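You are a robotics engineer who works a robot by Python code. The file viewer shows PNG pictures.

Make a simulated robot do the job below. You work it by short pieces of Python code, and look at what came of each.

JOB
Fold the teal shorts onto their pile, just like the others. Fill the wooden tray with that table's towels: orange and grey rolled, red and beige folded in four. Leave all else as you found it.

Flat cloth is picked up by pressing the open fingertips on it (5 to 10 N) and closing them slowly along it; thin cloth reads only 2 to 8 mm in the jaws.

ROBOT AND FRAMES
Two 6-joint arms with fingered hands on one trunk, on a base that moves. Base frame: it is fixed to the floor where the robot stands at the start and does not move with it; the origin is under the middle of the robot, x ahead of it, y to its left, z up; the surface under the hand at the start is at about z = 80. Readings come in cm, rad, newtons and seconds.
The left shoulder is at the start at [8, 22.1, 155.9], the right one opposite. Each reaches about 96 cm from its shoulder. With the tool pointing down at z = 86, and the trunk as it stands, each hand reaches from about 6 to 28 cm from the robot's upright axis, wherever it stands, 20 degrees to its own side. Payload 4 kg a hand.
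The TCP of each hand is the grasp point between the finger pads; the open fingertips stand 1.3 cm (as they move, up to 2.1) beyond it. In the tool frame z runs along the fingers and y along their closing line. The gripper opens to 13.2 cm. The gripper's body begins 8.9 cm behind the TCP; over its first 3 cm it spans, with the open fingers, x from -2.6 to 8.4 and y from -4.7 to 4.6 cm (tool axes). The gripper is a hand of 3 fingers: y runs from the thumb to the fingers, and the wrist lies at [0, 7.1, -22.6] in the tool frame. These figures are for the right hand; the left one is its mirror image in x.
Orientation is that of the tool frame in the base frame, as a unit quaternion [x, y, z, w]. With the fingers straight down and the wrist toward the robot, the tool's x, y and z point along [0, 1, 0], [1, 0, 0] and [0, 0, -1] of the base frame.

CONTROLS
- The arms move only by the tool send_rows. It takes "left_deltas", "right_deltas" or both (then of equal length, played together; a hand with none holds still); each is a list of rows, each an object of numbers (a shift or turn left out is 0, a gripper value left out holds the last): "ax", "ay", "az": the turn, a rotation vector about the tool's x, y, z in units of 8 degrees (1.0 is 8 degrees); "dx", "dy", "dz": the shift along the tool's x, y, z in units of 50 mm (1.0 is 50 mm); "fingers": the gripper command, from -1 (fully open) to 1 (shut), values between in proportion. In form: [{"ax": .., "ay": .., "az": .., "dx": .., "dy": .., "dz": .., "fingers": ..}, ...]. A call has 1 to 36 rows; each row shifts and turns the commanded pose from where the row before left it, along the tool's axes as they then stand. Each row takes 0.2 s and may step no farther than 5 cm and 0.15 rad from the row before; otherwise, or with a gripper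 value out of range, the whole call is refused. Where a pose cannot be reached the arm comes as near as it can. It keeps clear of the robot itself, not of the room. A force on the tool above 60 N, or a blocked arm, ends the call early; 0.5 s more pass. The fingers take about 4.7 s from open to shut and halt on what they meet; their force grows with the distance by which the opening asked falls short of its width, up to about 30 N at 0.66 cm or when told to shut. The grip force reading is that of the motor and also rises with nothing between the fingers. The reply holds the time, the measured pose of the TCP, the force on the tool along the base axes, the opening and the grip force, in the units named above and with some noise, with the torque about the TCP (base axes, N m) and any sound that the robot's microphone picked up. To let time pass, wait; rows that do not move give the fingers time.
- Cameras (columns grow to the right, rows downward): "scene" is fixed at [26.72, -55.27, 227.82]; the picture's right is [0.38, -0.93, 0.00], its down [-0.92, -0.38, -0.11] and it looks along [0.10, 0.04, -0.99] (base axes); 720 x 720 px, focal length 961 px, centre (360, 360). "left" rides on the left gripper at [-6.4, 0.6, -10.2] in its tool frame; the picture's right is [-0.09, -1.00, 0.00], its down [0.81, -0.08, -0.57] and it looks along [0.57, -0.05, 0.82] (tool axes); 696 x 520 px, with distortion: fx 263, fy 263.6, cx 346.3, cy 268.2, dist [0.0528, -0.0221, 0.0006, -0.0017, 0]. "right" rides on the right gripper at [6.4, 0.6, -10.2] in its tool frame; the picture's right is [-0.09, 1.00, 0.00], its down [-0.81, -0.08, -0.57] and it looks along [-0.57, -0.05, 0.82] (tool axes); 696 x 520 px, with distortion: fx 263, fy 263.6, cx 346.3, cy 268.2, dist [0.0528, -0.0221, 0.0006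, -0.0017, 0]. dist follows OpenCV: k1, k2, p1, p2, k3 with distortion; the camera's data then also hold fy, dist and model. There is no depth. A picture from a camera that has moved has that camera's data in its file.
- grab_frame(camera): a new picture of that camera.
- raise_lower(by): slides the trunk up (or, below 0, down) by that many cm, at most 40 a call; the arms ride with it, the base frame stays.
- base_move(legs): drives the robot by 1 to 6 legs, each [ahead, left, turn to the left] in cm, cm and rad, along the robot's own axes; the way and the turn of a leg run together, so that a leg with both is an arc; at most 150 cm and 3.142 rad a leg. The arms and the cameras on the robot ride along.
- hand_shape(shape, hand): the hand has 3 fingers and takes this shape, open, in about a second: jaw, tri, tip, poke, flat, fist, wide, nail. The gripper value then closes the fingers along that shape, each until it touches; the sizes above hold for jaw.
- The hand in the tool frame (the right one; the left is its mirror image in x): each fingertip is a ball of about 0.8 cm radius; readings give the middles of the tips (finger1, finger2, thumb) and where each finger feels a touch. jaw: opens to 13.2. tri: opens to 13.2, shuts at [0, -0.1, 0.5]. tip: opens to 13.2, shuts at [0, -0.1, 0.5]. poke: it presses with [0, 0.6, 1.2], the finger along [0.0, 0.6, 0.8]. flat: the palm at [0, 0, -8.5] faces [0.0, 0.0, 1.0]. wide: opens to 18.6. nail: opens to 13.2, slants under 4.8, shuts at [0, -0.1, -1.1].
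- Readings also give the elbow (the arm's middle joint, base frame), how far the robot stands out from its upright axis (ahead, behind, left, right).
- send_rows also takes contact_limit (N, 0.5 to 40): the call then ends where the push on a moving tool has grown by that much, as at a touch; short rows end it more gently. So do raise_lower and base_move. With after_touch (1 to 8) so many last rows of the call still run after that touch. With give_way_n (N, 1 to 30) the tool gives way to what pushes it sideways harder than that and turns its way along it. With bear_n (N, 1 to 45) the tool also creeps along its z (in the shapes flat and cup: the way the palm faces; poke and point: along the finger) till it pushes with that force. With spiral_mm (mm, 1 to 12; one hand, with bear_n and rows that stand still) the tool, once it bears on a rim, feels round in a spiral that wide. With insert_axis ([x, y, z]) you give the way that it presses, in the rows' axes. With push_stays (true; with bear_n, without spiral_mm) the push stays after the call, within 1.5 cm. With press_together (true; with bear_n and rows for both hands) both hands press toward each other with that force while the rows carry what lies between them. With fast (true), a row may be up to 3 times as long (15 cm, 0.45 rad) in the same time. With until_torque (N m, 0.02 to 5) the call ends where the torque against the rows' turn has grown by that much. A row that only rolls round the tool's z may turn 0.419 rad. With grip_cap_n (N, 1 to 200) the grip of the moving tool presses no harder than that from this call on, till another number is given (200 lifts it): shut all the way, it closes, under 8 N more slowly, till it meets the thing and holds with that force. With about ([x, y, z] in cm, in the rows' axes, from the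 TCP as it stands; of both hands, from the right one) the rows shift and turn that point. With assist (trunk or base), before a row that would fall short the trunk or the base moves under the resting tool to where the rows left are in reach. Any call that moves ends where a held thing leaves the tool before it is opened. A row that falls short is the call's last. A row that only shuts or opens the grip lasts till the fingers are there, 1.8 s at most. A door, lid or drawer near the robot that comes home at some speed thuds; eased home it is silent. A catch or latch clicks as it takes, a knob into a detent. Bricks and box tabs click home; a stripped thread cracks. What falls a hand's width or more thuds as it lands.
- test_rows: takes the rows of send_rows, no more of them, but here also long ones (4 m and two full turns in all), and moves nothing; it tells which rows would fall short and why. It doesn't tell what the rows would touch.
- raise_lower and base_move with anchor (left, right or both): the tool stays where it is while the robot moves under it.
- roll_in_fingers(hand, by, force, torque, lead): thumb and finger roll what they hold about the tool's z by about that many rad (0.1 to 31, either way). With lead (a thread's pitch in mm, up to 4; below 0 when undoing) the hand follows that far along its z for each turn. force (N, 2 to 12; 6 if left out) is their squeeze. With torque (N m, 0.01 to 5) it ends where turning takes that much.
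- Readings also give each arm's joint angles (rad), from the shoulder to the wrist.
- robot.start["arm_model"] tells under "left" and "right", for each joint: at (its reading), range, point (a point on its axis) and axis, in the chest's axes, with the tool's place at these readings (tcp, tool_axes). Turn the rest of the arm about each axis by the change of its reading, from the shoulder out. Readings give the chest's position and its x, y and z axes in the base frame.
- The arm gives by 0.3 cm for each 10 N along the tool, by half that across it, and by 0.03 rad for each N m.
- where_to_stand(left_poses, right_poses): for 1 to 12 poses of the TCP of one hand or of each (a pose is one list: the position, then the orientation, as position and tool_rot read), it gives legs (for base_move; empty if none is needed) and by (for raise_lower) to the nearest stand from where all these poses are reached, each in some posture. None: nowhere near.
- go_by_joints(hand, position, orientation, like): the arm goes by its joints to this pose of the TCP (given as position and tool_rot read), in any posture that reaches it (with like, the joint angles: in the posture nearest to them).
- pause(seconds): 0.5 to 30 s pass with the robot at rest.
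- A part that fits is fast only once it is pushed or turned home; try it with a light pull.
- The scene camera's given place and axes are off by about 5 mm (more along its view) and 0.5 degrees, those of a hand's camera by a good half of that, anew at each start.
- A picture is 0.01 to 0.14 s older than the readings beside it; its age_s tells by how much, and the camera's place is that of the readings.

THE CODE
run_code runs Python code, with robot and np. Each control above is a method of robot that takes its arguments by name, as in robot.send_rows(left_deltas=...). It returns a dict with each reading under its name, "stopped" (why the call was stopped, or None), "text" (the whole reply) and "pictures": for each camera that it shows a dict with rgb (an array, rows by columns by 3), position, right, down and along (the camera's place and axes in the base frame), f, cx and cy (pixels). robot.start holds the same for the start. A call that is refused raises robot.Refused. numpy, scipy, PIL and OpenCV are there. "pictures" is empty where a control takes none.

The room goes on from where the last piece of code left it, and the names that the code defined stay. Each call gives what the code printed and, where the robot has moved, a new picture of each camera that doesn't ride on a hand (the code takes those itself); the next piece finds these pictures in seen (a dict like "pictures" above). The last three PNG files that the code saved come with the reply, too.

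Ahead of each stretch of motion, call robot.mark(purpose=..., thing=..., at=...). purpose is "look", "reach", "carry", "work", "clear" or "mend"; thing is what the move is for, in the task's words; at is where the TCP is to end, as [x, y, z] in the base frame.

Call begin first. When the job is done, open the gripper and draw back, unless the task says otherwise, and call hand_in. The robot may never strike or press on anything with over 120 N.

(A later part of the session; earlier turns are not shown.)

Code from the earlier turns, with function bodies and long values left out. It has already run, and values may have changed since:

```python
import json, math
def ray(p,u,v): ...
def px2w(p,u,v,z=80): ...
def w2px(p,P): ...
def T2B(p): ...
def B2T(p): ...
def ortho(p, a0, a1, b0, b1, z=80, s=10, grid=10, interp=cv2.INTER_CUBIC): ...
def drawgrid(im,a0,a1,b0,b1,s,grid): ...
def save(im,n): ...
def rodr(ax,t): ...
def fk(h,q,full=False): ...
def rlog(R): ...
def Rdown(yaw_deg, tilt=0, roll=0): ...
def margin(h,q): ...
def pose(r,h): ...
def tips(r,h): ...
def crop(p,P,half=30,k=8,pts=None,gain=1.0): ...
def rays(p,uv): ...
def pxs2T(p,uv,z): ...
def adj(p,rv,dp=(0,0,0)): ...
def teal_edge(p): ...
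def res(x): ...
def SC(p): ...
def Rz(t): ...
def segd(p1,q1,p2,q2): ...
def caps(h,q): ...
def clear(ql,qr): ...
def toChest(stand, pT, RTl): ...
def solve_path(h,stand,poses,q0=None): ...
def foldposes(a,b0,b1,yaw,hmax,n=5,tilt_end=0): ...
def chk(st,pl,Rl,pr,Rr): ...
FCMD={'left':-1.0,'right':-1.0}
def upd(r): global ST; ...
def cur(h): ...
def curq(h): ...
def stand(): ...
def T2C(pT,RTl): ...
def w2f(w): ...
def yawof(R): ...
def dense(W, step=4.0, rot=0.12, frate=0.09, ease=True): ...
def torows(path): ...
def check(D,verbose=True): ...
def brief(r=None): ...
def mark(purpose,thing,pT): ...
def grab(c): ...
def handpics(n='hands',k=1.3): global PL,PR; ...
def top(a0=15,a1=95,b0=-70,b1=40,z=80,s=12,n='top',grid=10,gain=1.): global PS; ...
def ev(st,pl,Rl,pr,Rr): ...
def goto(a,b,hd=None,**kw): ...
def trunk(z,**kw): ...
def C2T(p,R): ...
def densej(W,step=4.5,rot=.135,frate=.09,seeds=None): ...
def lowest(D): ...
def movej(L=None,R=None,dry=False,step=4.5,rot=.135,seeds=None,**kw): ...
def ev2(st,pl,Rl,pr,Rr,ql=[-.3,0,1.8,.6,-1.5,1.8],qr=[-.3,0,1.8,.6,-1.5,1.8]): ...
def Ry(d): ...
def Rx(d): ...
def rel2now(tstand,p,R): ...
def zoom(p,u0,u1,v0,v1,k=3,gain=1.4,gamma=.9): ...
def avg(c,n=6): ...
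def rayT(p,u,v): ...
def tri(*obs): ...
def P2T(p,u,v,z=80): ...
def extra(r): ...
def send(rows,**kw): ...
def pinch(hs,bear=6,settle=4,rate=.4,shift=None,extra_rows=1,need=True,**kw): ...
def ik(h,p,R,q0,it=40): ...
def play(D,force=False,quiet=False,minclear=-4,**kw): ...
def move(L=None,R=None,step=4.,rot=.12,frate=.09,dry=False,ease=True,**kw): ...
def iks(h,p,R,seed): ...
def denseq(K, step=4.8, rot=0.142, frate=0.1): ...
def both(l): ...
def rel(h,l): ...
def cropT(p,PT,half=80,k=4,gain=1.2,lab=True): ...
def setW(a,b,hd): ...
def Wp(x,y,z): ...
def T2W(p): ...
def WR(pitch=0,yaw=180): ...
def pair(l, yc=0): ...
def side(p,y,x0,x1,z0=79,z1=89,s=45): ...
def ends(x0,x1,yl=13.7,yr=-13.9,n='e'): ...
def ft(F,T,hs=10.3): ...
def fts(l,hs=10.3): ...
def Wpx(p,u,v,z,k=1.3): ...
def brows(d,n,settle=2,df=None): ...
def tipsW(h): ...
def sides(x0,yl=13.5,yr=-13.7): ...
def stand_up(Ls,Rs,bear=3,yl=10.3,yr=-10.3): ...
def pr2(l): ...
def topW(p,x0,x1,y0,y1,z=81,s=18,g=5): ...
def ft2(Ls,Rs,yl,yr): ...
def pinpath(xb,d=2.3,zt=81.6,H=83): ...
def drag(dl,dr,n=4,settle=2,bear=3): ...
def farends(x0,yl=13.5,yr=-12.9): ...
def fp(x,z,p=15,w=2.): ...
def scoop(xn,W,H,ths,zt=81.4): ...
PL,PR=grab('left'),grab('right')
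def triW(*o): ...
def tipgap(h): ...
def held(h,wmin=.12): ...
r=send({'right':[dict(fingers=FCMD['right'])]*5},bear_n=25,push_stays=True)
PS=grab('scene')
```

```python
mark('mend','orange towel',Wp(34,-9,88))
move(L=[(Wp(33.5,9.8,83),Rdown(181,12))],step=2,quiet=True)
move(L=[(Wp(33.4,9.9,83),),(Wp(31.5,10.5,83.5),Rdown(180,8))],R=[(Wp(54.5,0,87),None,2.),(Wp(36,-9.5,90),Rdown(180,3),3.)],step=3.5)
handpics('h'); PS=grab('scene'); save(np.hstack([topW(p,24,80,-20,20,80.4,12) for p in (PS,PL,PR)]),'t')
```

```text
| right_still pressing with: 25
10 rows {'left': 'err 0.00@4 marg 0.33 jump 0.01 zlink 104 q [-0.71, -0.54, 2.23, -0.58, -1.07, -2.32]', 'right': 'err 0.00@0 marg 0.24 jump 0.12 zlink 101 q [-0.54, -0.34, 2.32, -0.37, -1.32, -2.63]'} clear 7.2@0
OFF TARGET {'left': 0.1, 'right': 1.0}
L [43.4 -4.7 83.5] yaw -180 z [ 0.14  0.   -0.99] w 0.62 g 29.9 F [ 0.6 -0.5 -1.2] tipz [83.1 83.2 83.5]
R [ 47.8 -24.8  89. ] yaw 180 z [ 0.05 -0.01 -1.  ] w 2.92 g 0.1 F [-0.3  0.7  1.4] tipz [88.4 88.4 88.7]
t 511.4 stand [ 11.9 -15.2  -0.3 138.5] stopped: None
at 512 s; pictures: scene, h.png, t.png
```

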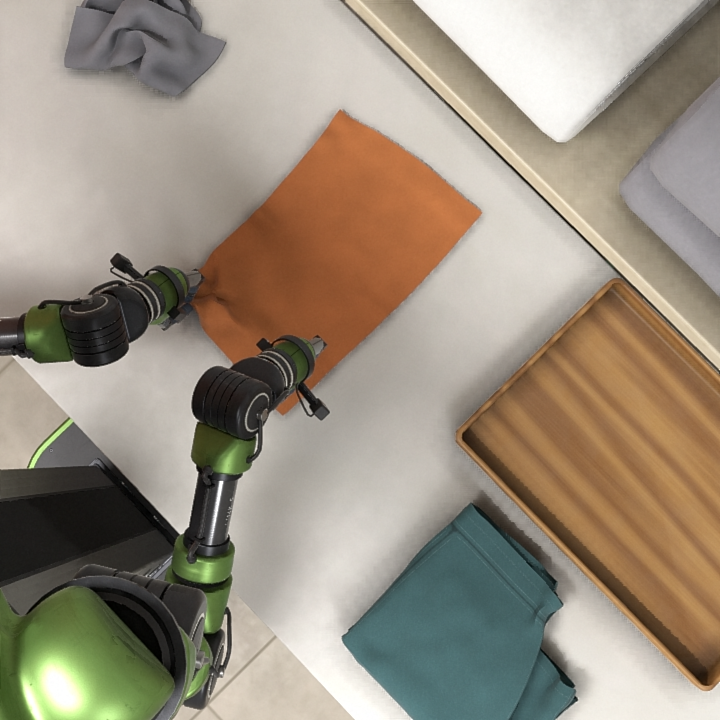

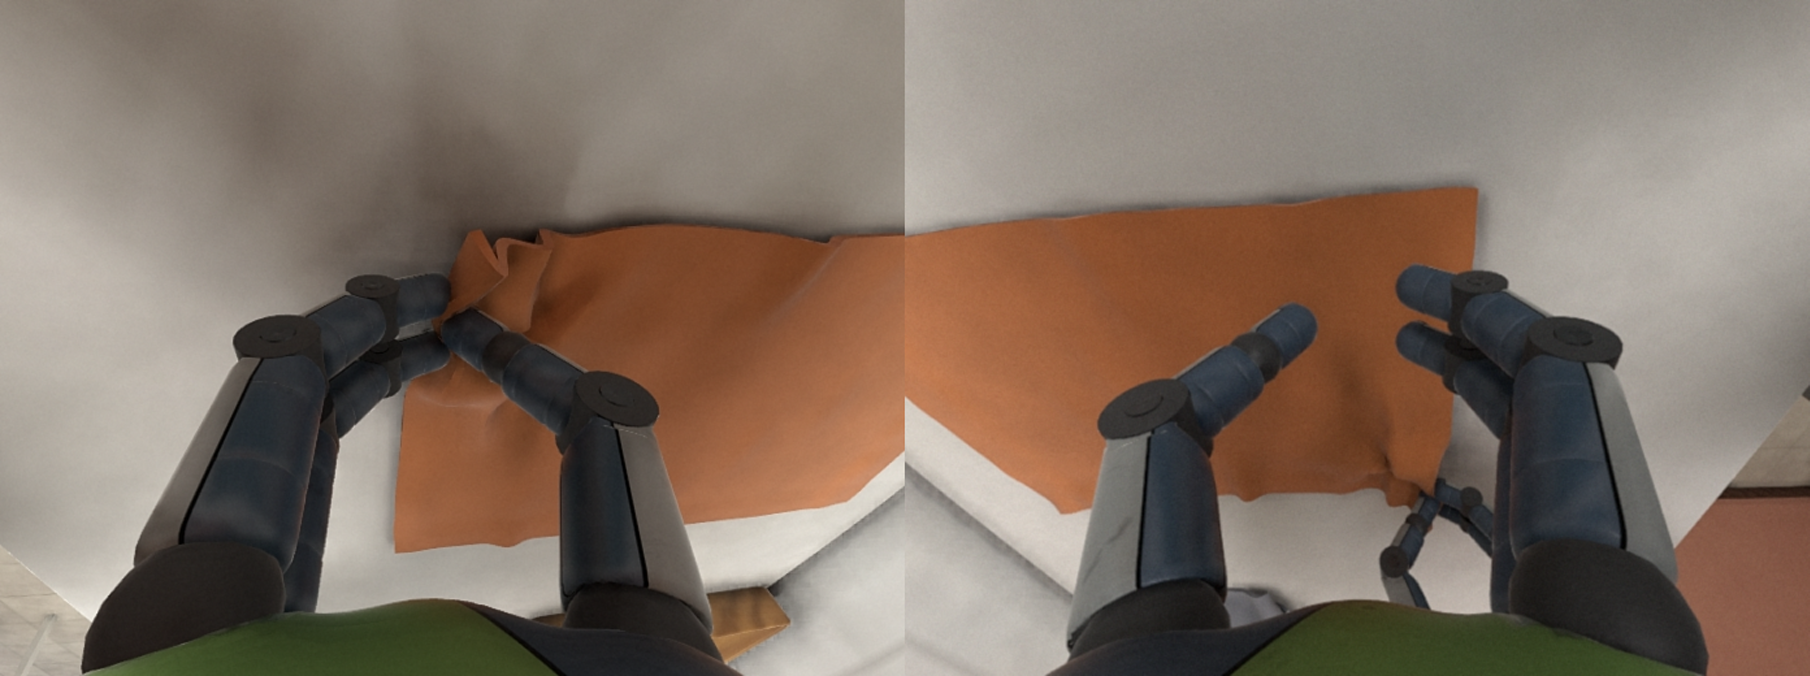

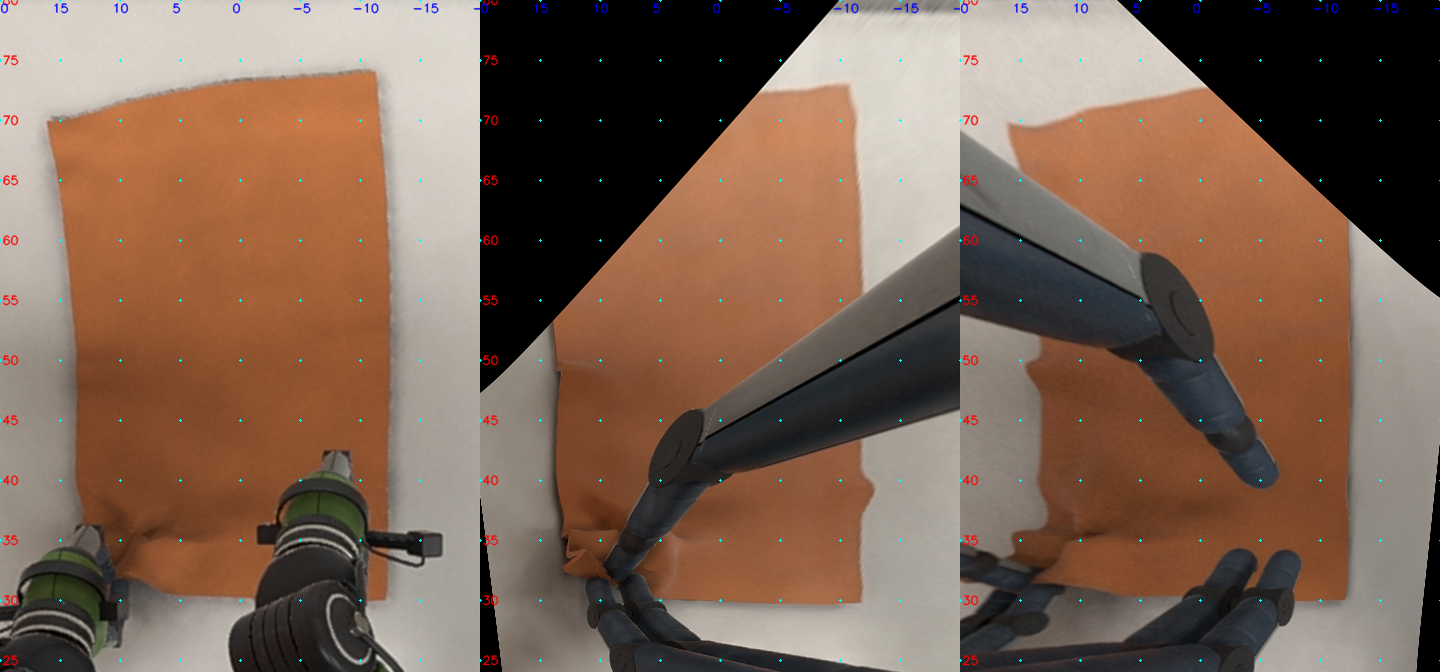

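```python
mark('reach','orange towel',Wp(31.5,-8.7,81.6))
move(R=[(Wp(31.8,-8.8,84),None,3.2),(Wp(31.5,-8.7,81.75),)],step=2.5,quiet=True)
pinch(['right'],bear=6,settle=4,grip_cap_n=12); print(tipgap('right'))
mark('carry','orange towel',[19,-24,84.5])
move(L=[(Wp(30.5,10.7,84.5),WR(15))],R=[(Wp(30.5,-8.9,84.5),WR(15))],step=2,quiet=True,grip_cap_n=12)
handpics('h')
```

```text
L [43.4 -4.7 83.5] yaw -180 z [ 0.14  0.   -0.99] w 0.62 g 30.0 F [ 0.7 -0.3 -0.8] tipz [83.1 83.1 83.5]
R [ 43.4 -23.9  81.4] yaw 180 z [ 0.05 -0.01 -1.  ] w 0.82 g 12.1 F [0.7 0.1 6.5] tipz [80.9 81.  81.2]
t 519.2 stand [ 11.9 -15.2  -0.3 138.5] stopped: None
1.6949999999999998
at 520 s; pictures: scene, h.png
```

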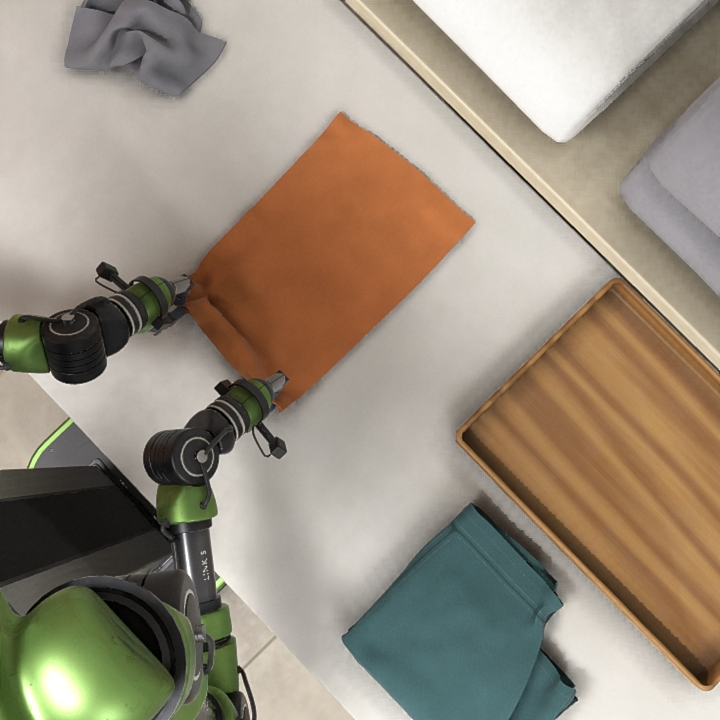

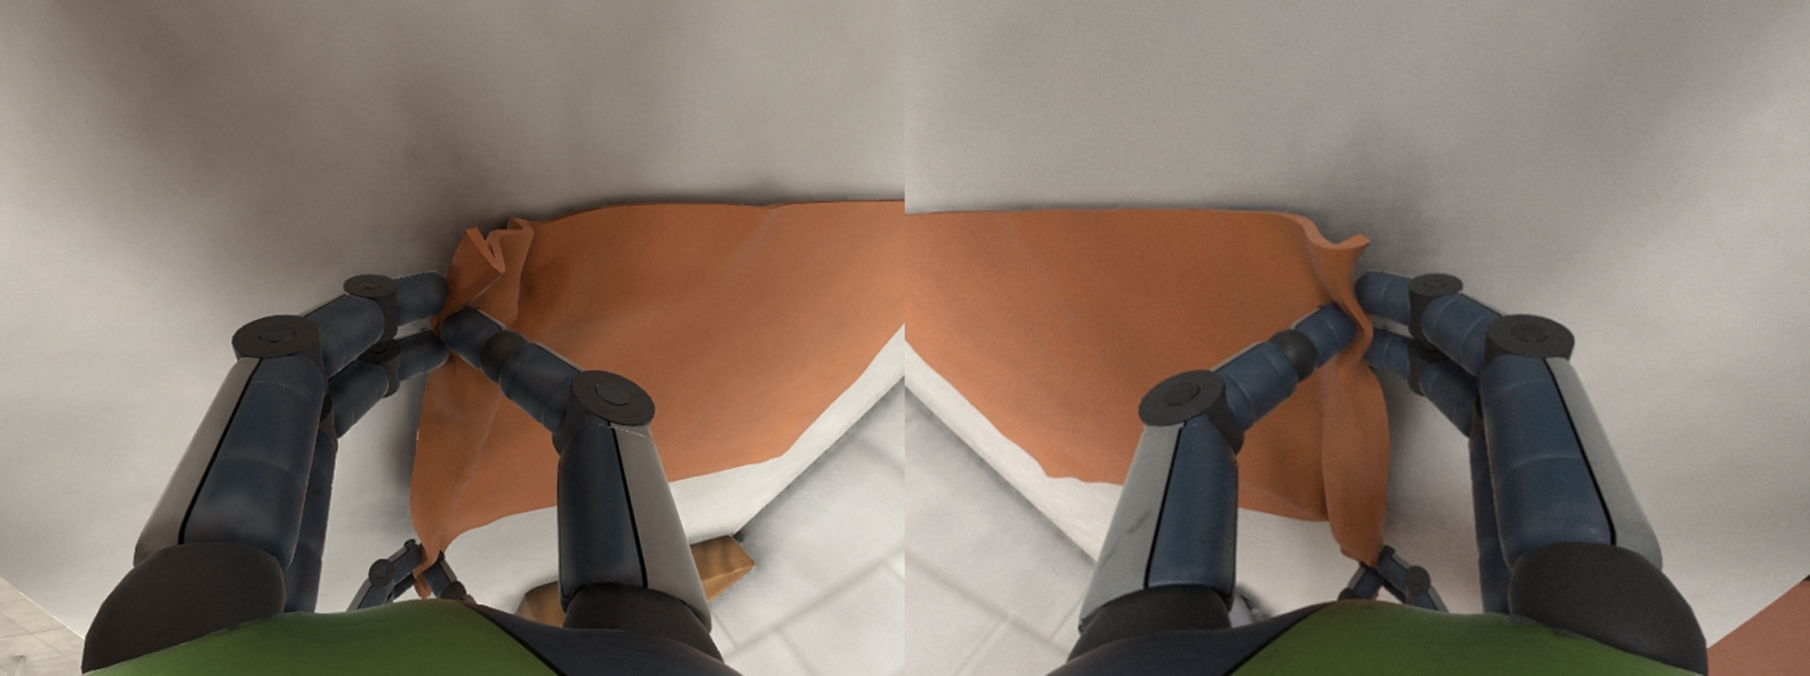

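```python
goto(6,-15.2,0,anchor='both')
goto(-17.3,-14.3,0)
s=stand(); setW(s[0],s[1]+.9,0.); print(T2W(cur('left')[0]),T2W(cur('right')[0]))
handpics('h'); PS=grab('scene'); save(np.hstack([topW(p,30,82,-20,20,80.1,12,2) for p in (PS,PL,PR)]),'t')
```

```text
L [42.4 -4.5 84.5] yaw 180 z [ 0.26 -0.   -0.97] w 0.31 g 11.9 F [ 0.3  0.  -1.1] tipz [83.9 83.9 84.4]
R [ 42.4 -24.1  84.3] yaw 180 z [ 0.25  0.   -0.97] w 0.62 g 12.2 F [-0.9  0.5  1.8] tipz [83.7 83.8 84.3]
t 522.4 stand [  6.  -14.7  -0.1 138.5] stopped: None
L [18.9 -4.1 84.5] yaw -180 z [ 0.26 -0.   -0.97] w 0.31 g 12.4 F [ 0.5  0.  -1.3] tipz [84.  84.  84.4]
R [ 18.9 -23.7  84.3] yaw 180 z [ 0.25  0.   -0.97] w 0.62 g 11.9 F [-0.5  1.4  1.5] tipz [83.8 83.8 84.3]
t 524.7 stand [-17.6 -14.4   0.1 138.5] stopped: None
[36.51450954  9.39335189 84.53      ] [ 36.54405465 -10.19495399  84.32      ]
at 525 s; pictures: scene, h.png, t.png
```

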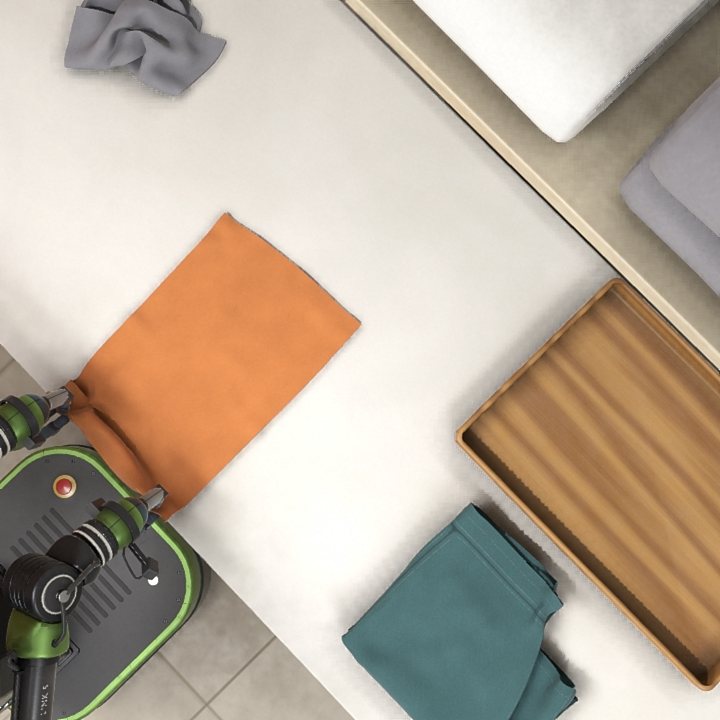

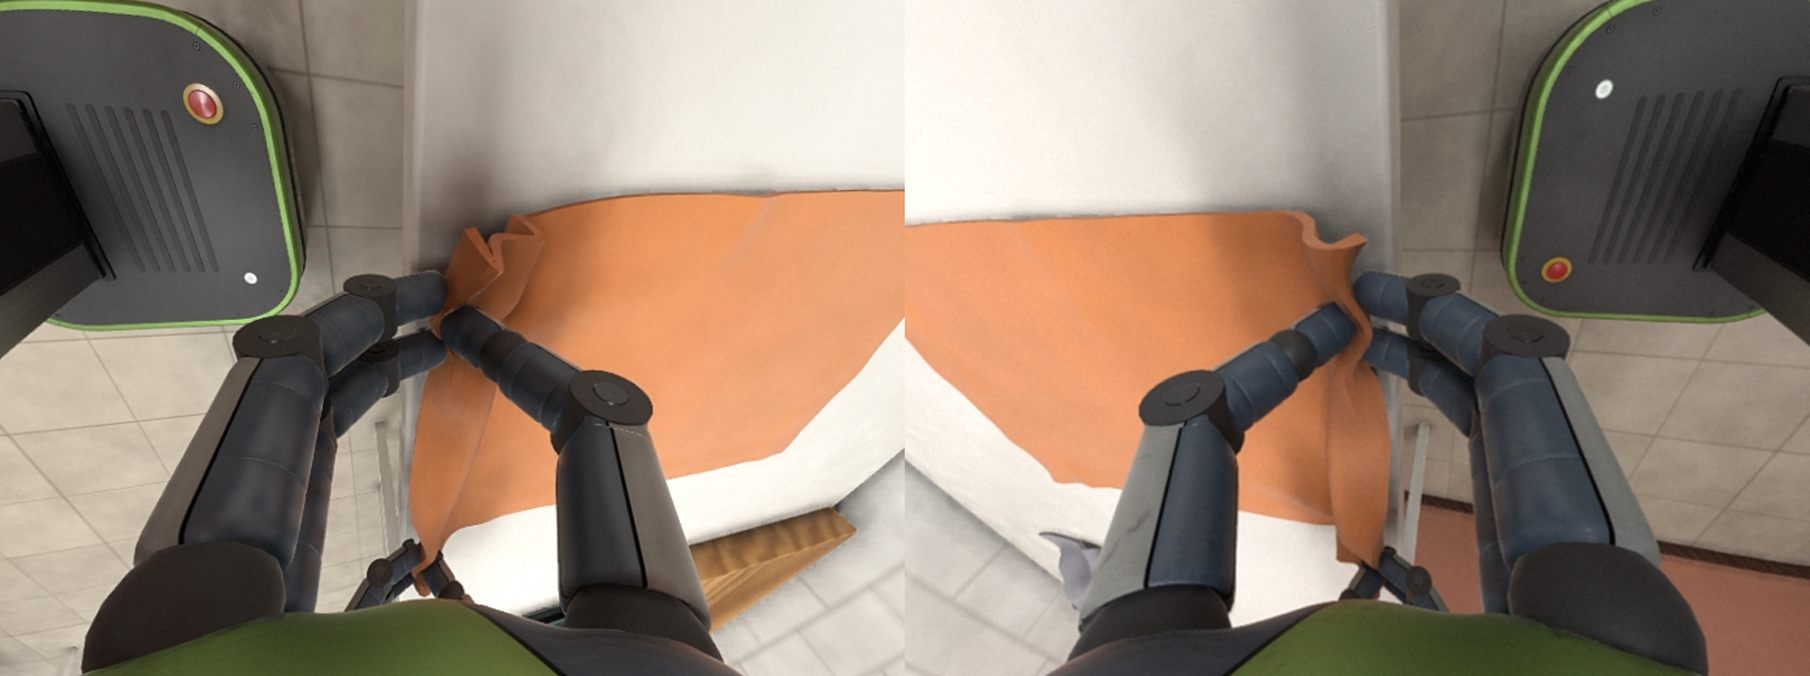

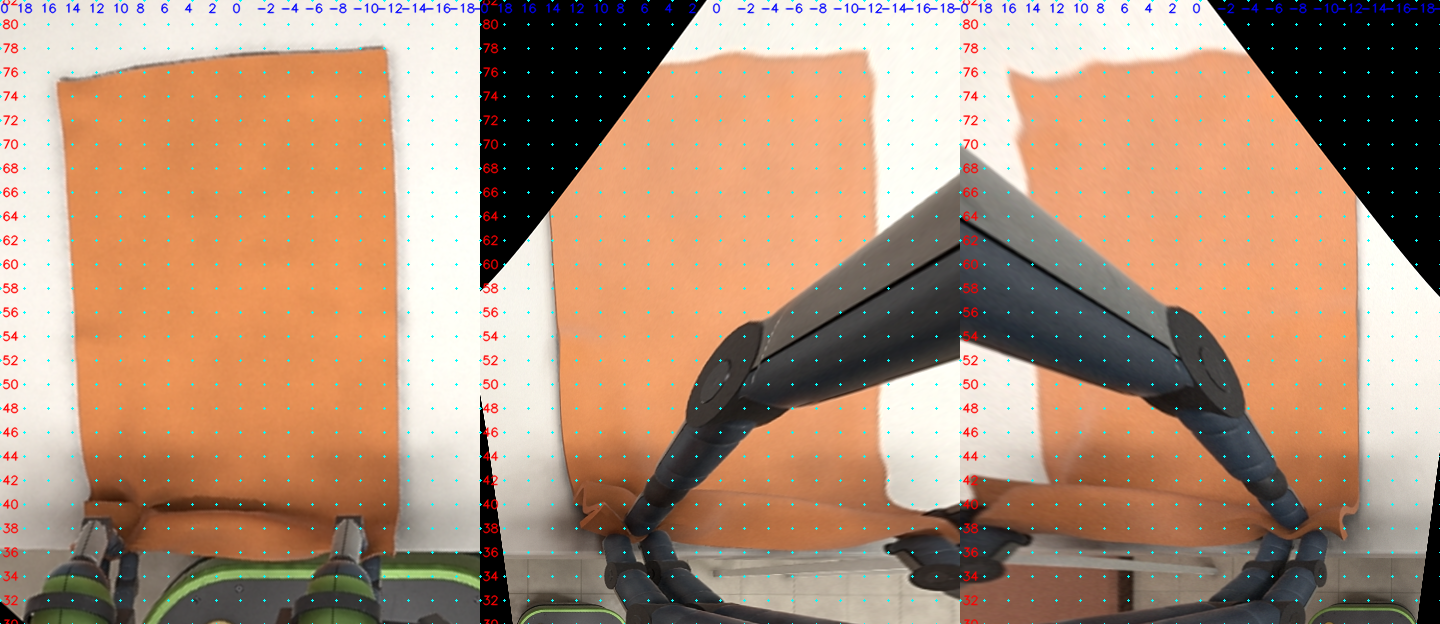

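```python
XE=36.0
mark('work','orange towel',Wp(42.5,-10.2,83.3))
move(**pr2([(36.3,34.6,84.6,8,9.5,-10.3),(37.8,37,85.2,-15,9.6,-10.3),(39.6,39.6,84.5,-42,9.7,-10.3),(40.7,41,83.2,-58,9.7,-10.3)]),step=2.5)
e0=sides(34,12.8,-12.9); handpics('h0')
move(**pr2([(41.6,41.9,83.2,-48,9.7,-10.3,1.6),(42.3,42.6,83.4,-35,9.7,-10.3,3.2)]),quiet=True)
save(np.vstack([e0,sides(34,12.8,-12.9)]),'e')
```

```text
13 rows {'left': 'err 0.00@0 marg 0.10 jump 0.15 zlink 101 q [-0.23, 0.32, 1.27, 0.07, -1.9, -2.9]', 'right': 'err 0.01@0 marg 0.12 jump 0.15 zlink 101 q [-0.26, 0.34, 1.24, 0.09, -1.89, -2.87]'} clear 6.6@0
L [23.2 -3.8 83.2] yaw 179 z [-0.85  0.   -0.53] w 0.27 g 12.0 F [0.2 0.2 1.5] tipz [83.5 83.5 82.6]
R [ 23.5 -23.8  83.1] yaw -180 z [-0.85 -0.   -0.53] w 0.59 g 11.8 F [ 1.1 -2.6 -0.3] tipz [83.7 83.8 82.5]
t 527.8 stand [-17.6 -14.4   0.1 138.5] stopped: None
at 530 s; pictures: scene, h0.png, h.png, e.png
```

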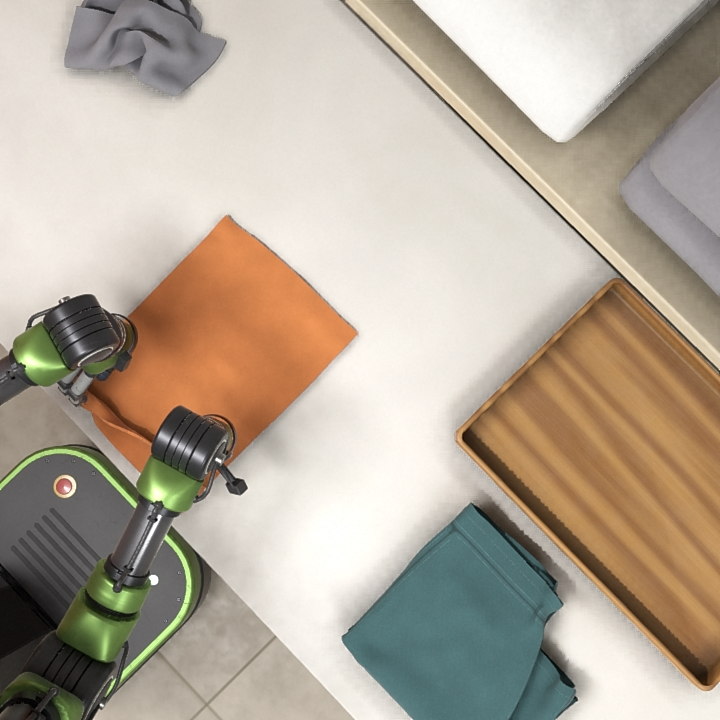

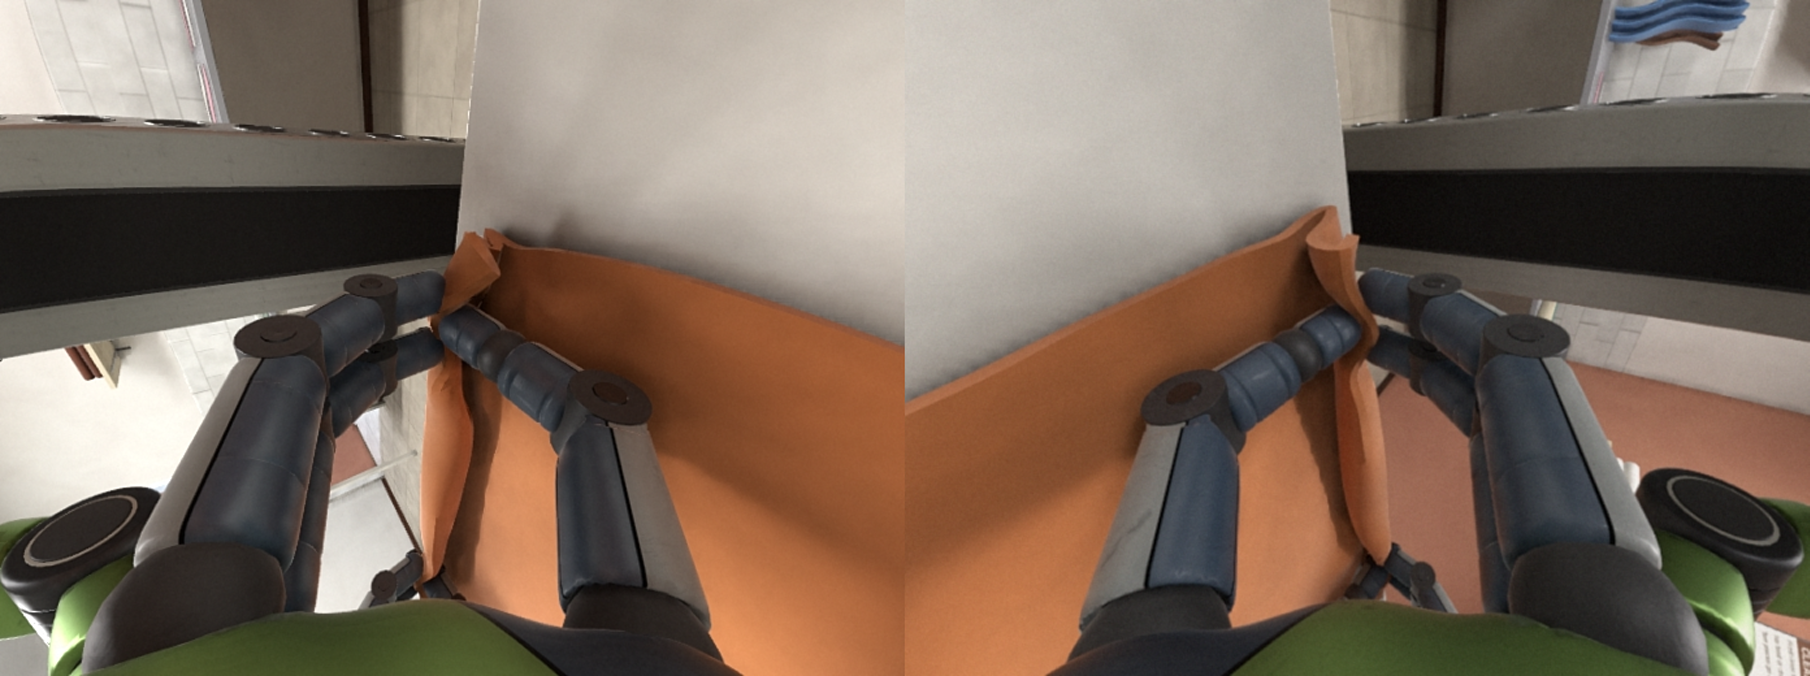

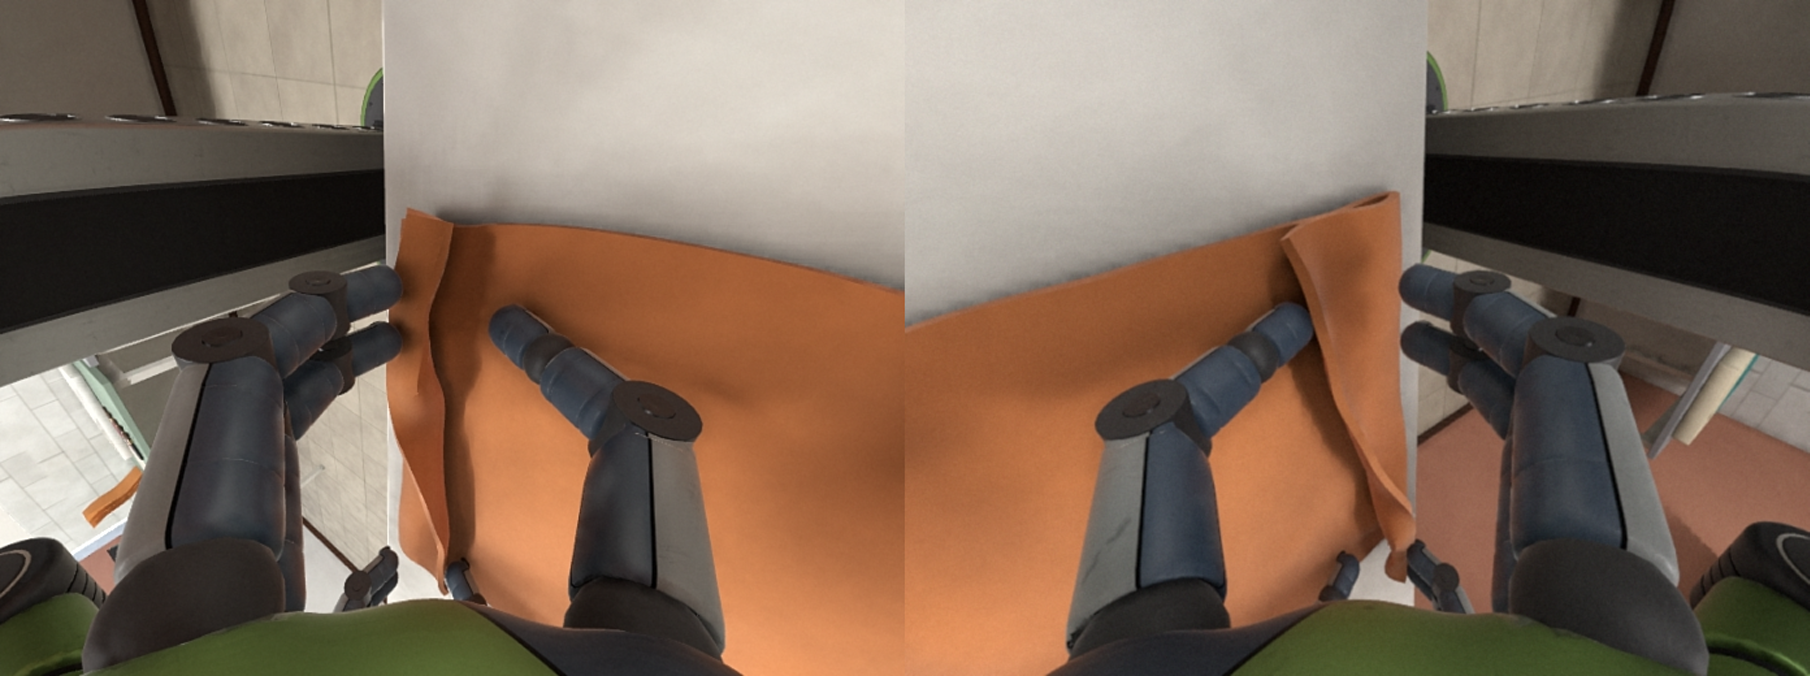

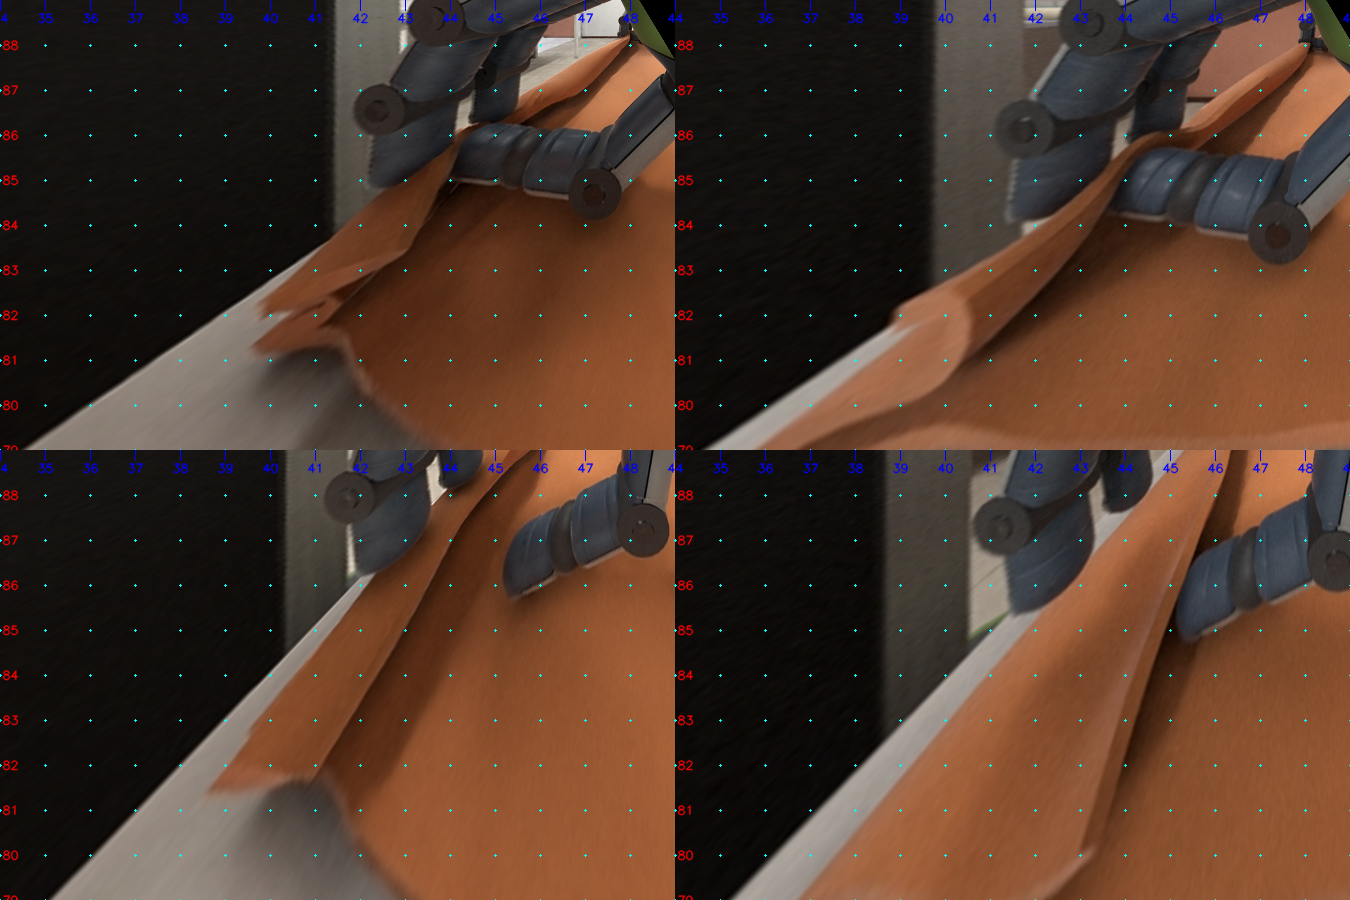

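```python
PS=grab('scene'); save(np.hstack([topW(p,32,52,-16,16,81.3,18,2) for p in (PS,PL,PR)]),'t')
print(T2W(P2T(PS,228,214,80.3)),T2W(P2T(PS,358,334,80.3)))
```

```text
[75.32126144 14.5997099  80.3       ] [ 76.52126144 -13.0002901   80.3       ]
at 530 s; pictures: t.png
```

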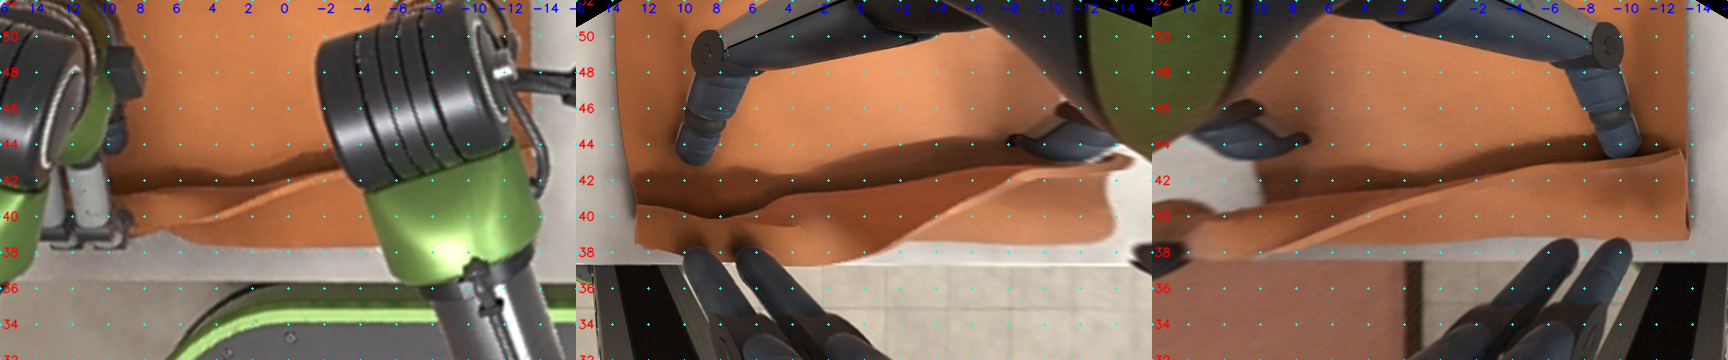

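```python
def th(x,z,p=6,w=3.4):
    a=math.radians(p); L=w+1.6
    return ((x-L*math.cos(a),z-L*math.sin(a)),(x,z))
mark('work','orange towel',Wp(39,-9.3,82))
move(**ft2([th(43.5,84.5,-20),th(39.5,86,0),th(37.0,83.6),th(38.5,82.9),th(41.3,82.2)],
           [th(45.3,82.5,-28),th(44.6,84.3,-10),th(42.5,84.3,2),th(41.8,83.2),th(41.6,81.9)],8.7,-9.3),step=2.5,quiet=True)
save(sides(33,12.8,-13.5),'e')
```

```text
at 533 s; pictures: scene, h.png, e.png
```

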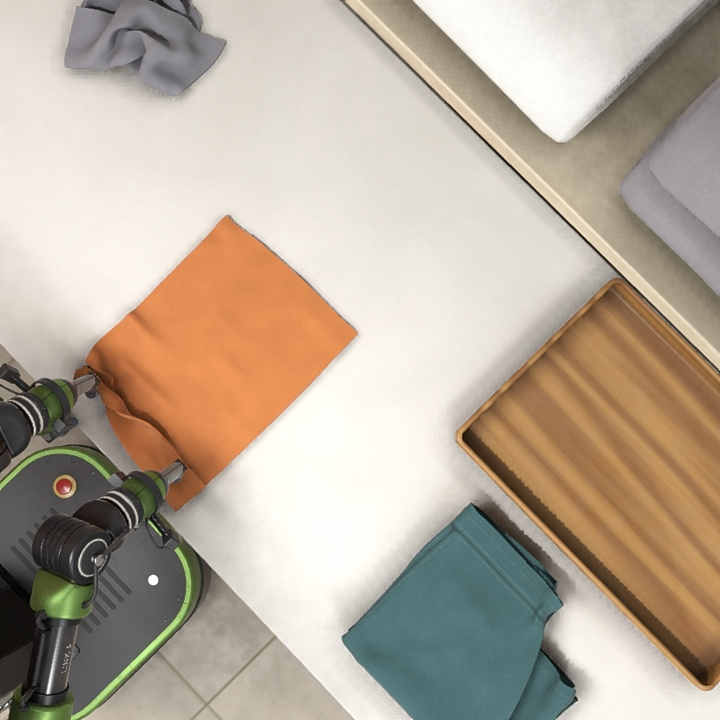

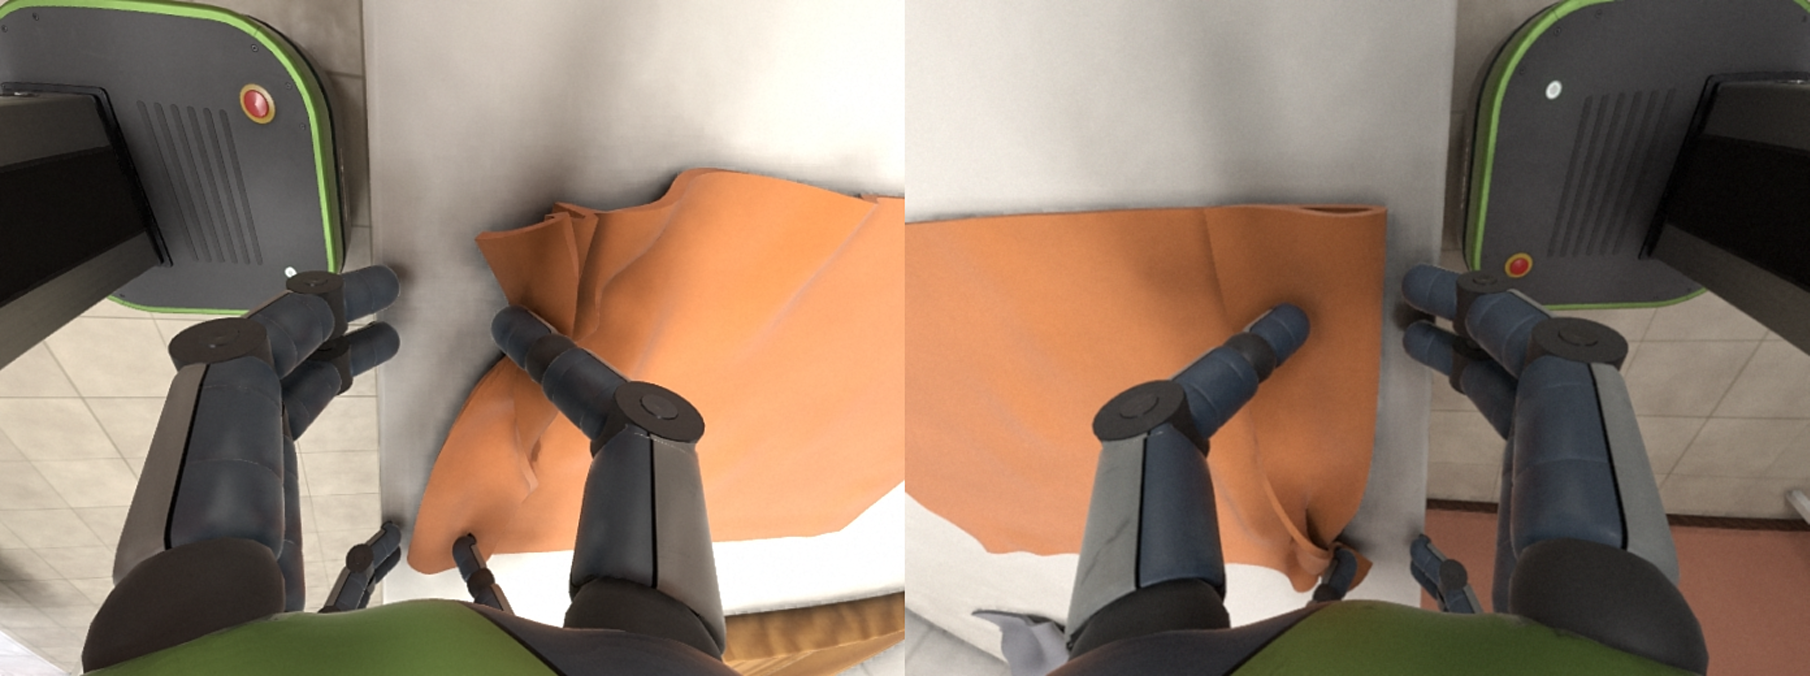

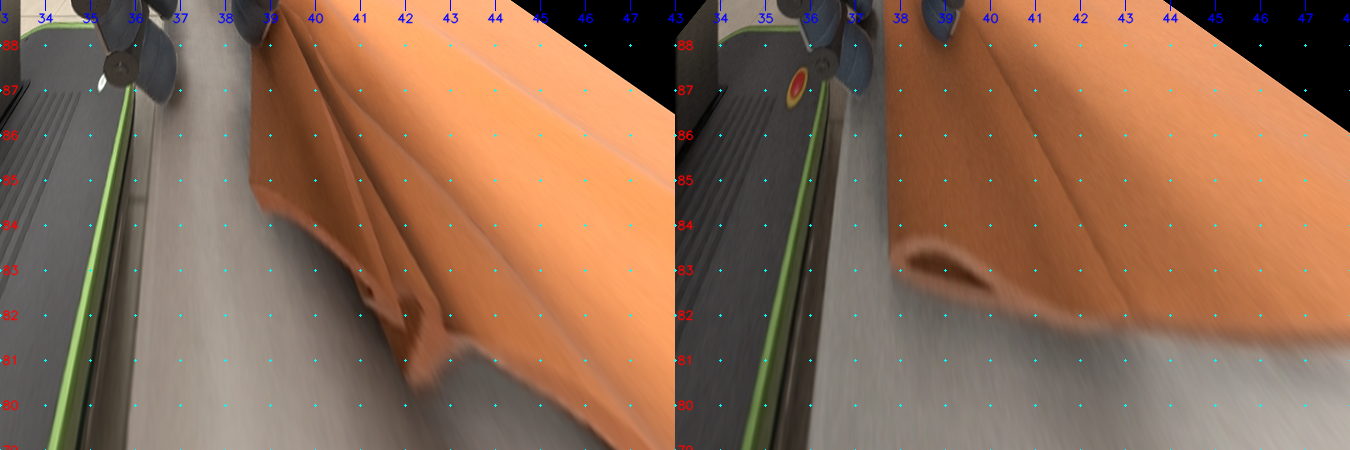

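```python
move(**ft2([th(41.8,83.8),th(43.5,84),th(43.7,82.0)],[th(41.6,81.9),th(41.6,81.9),th(41.6,81.6)],8.7,-9.3),step=2.5,quiet=True)
drag([-7,0,0],[-4.8,0,0],n=5,settle=2,bear=4); print(tipsW('left'),tipsW('right'))
handpics('h'); PS=grab('scene'); save(np.hstack([topW(p,28,48,-16,16,80.8,18,2) for p in (PS,PL,PR)]),'t')
```

```text
L [16.7 -4.9 82. ] yaw 180 z [ 0.12 -0.   -0.99] w 3.35 g 0.1 F [3.  0.  6.4] tipz [81.1 81.2 81.9]
R [ 16.7 -22.8  81.6] yaw 180 z [ 0.11  0.   -0.99] w 3.31 g 0.0 F [1.6 0.1 5.6] tipz [80.8 80.9 81.5]
t 535.8 stand [-17.6 -14.4   0.1 138.5] stopped: None
[[32.   9.8 81.1]
 [31.9  7.5 81.2]
 [37.1  8.6 81.9]] [[ 31.9 -10.4  80.8]
 [ 31.9  -8.1  80.9]
 [ 37.   -9.3  81.5]]
at 536 s; pictures: scene, h.png, t.png
```

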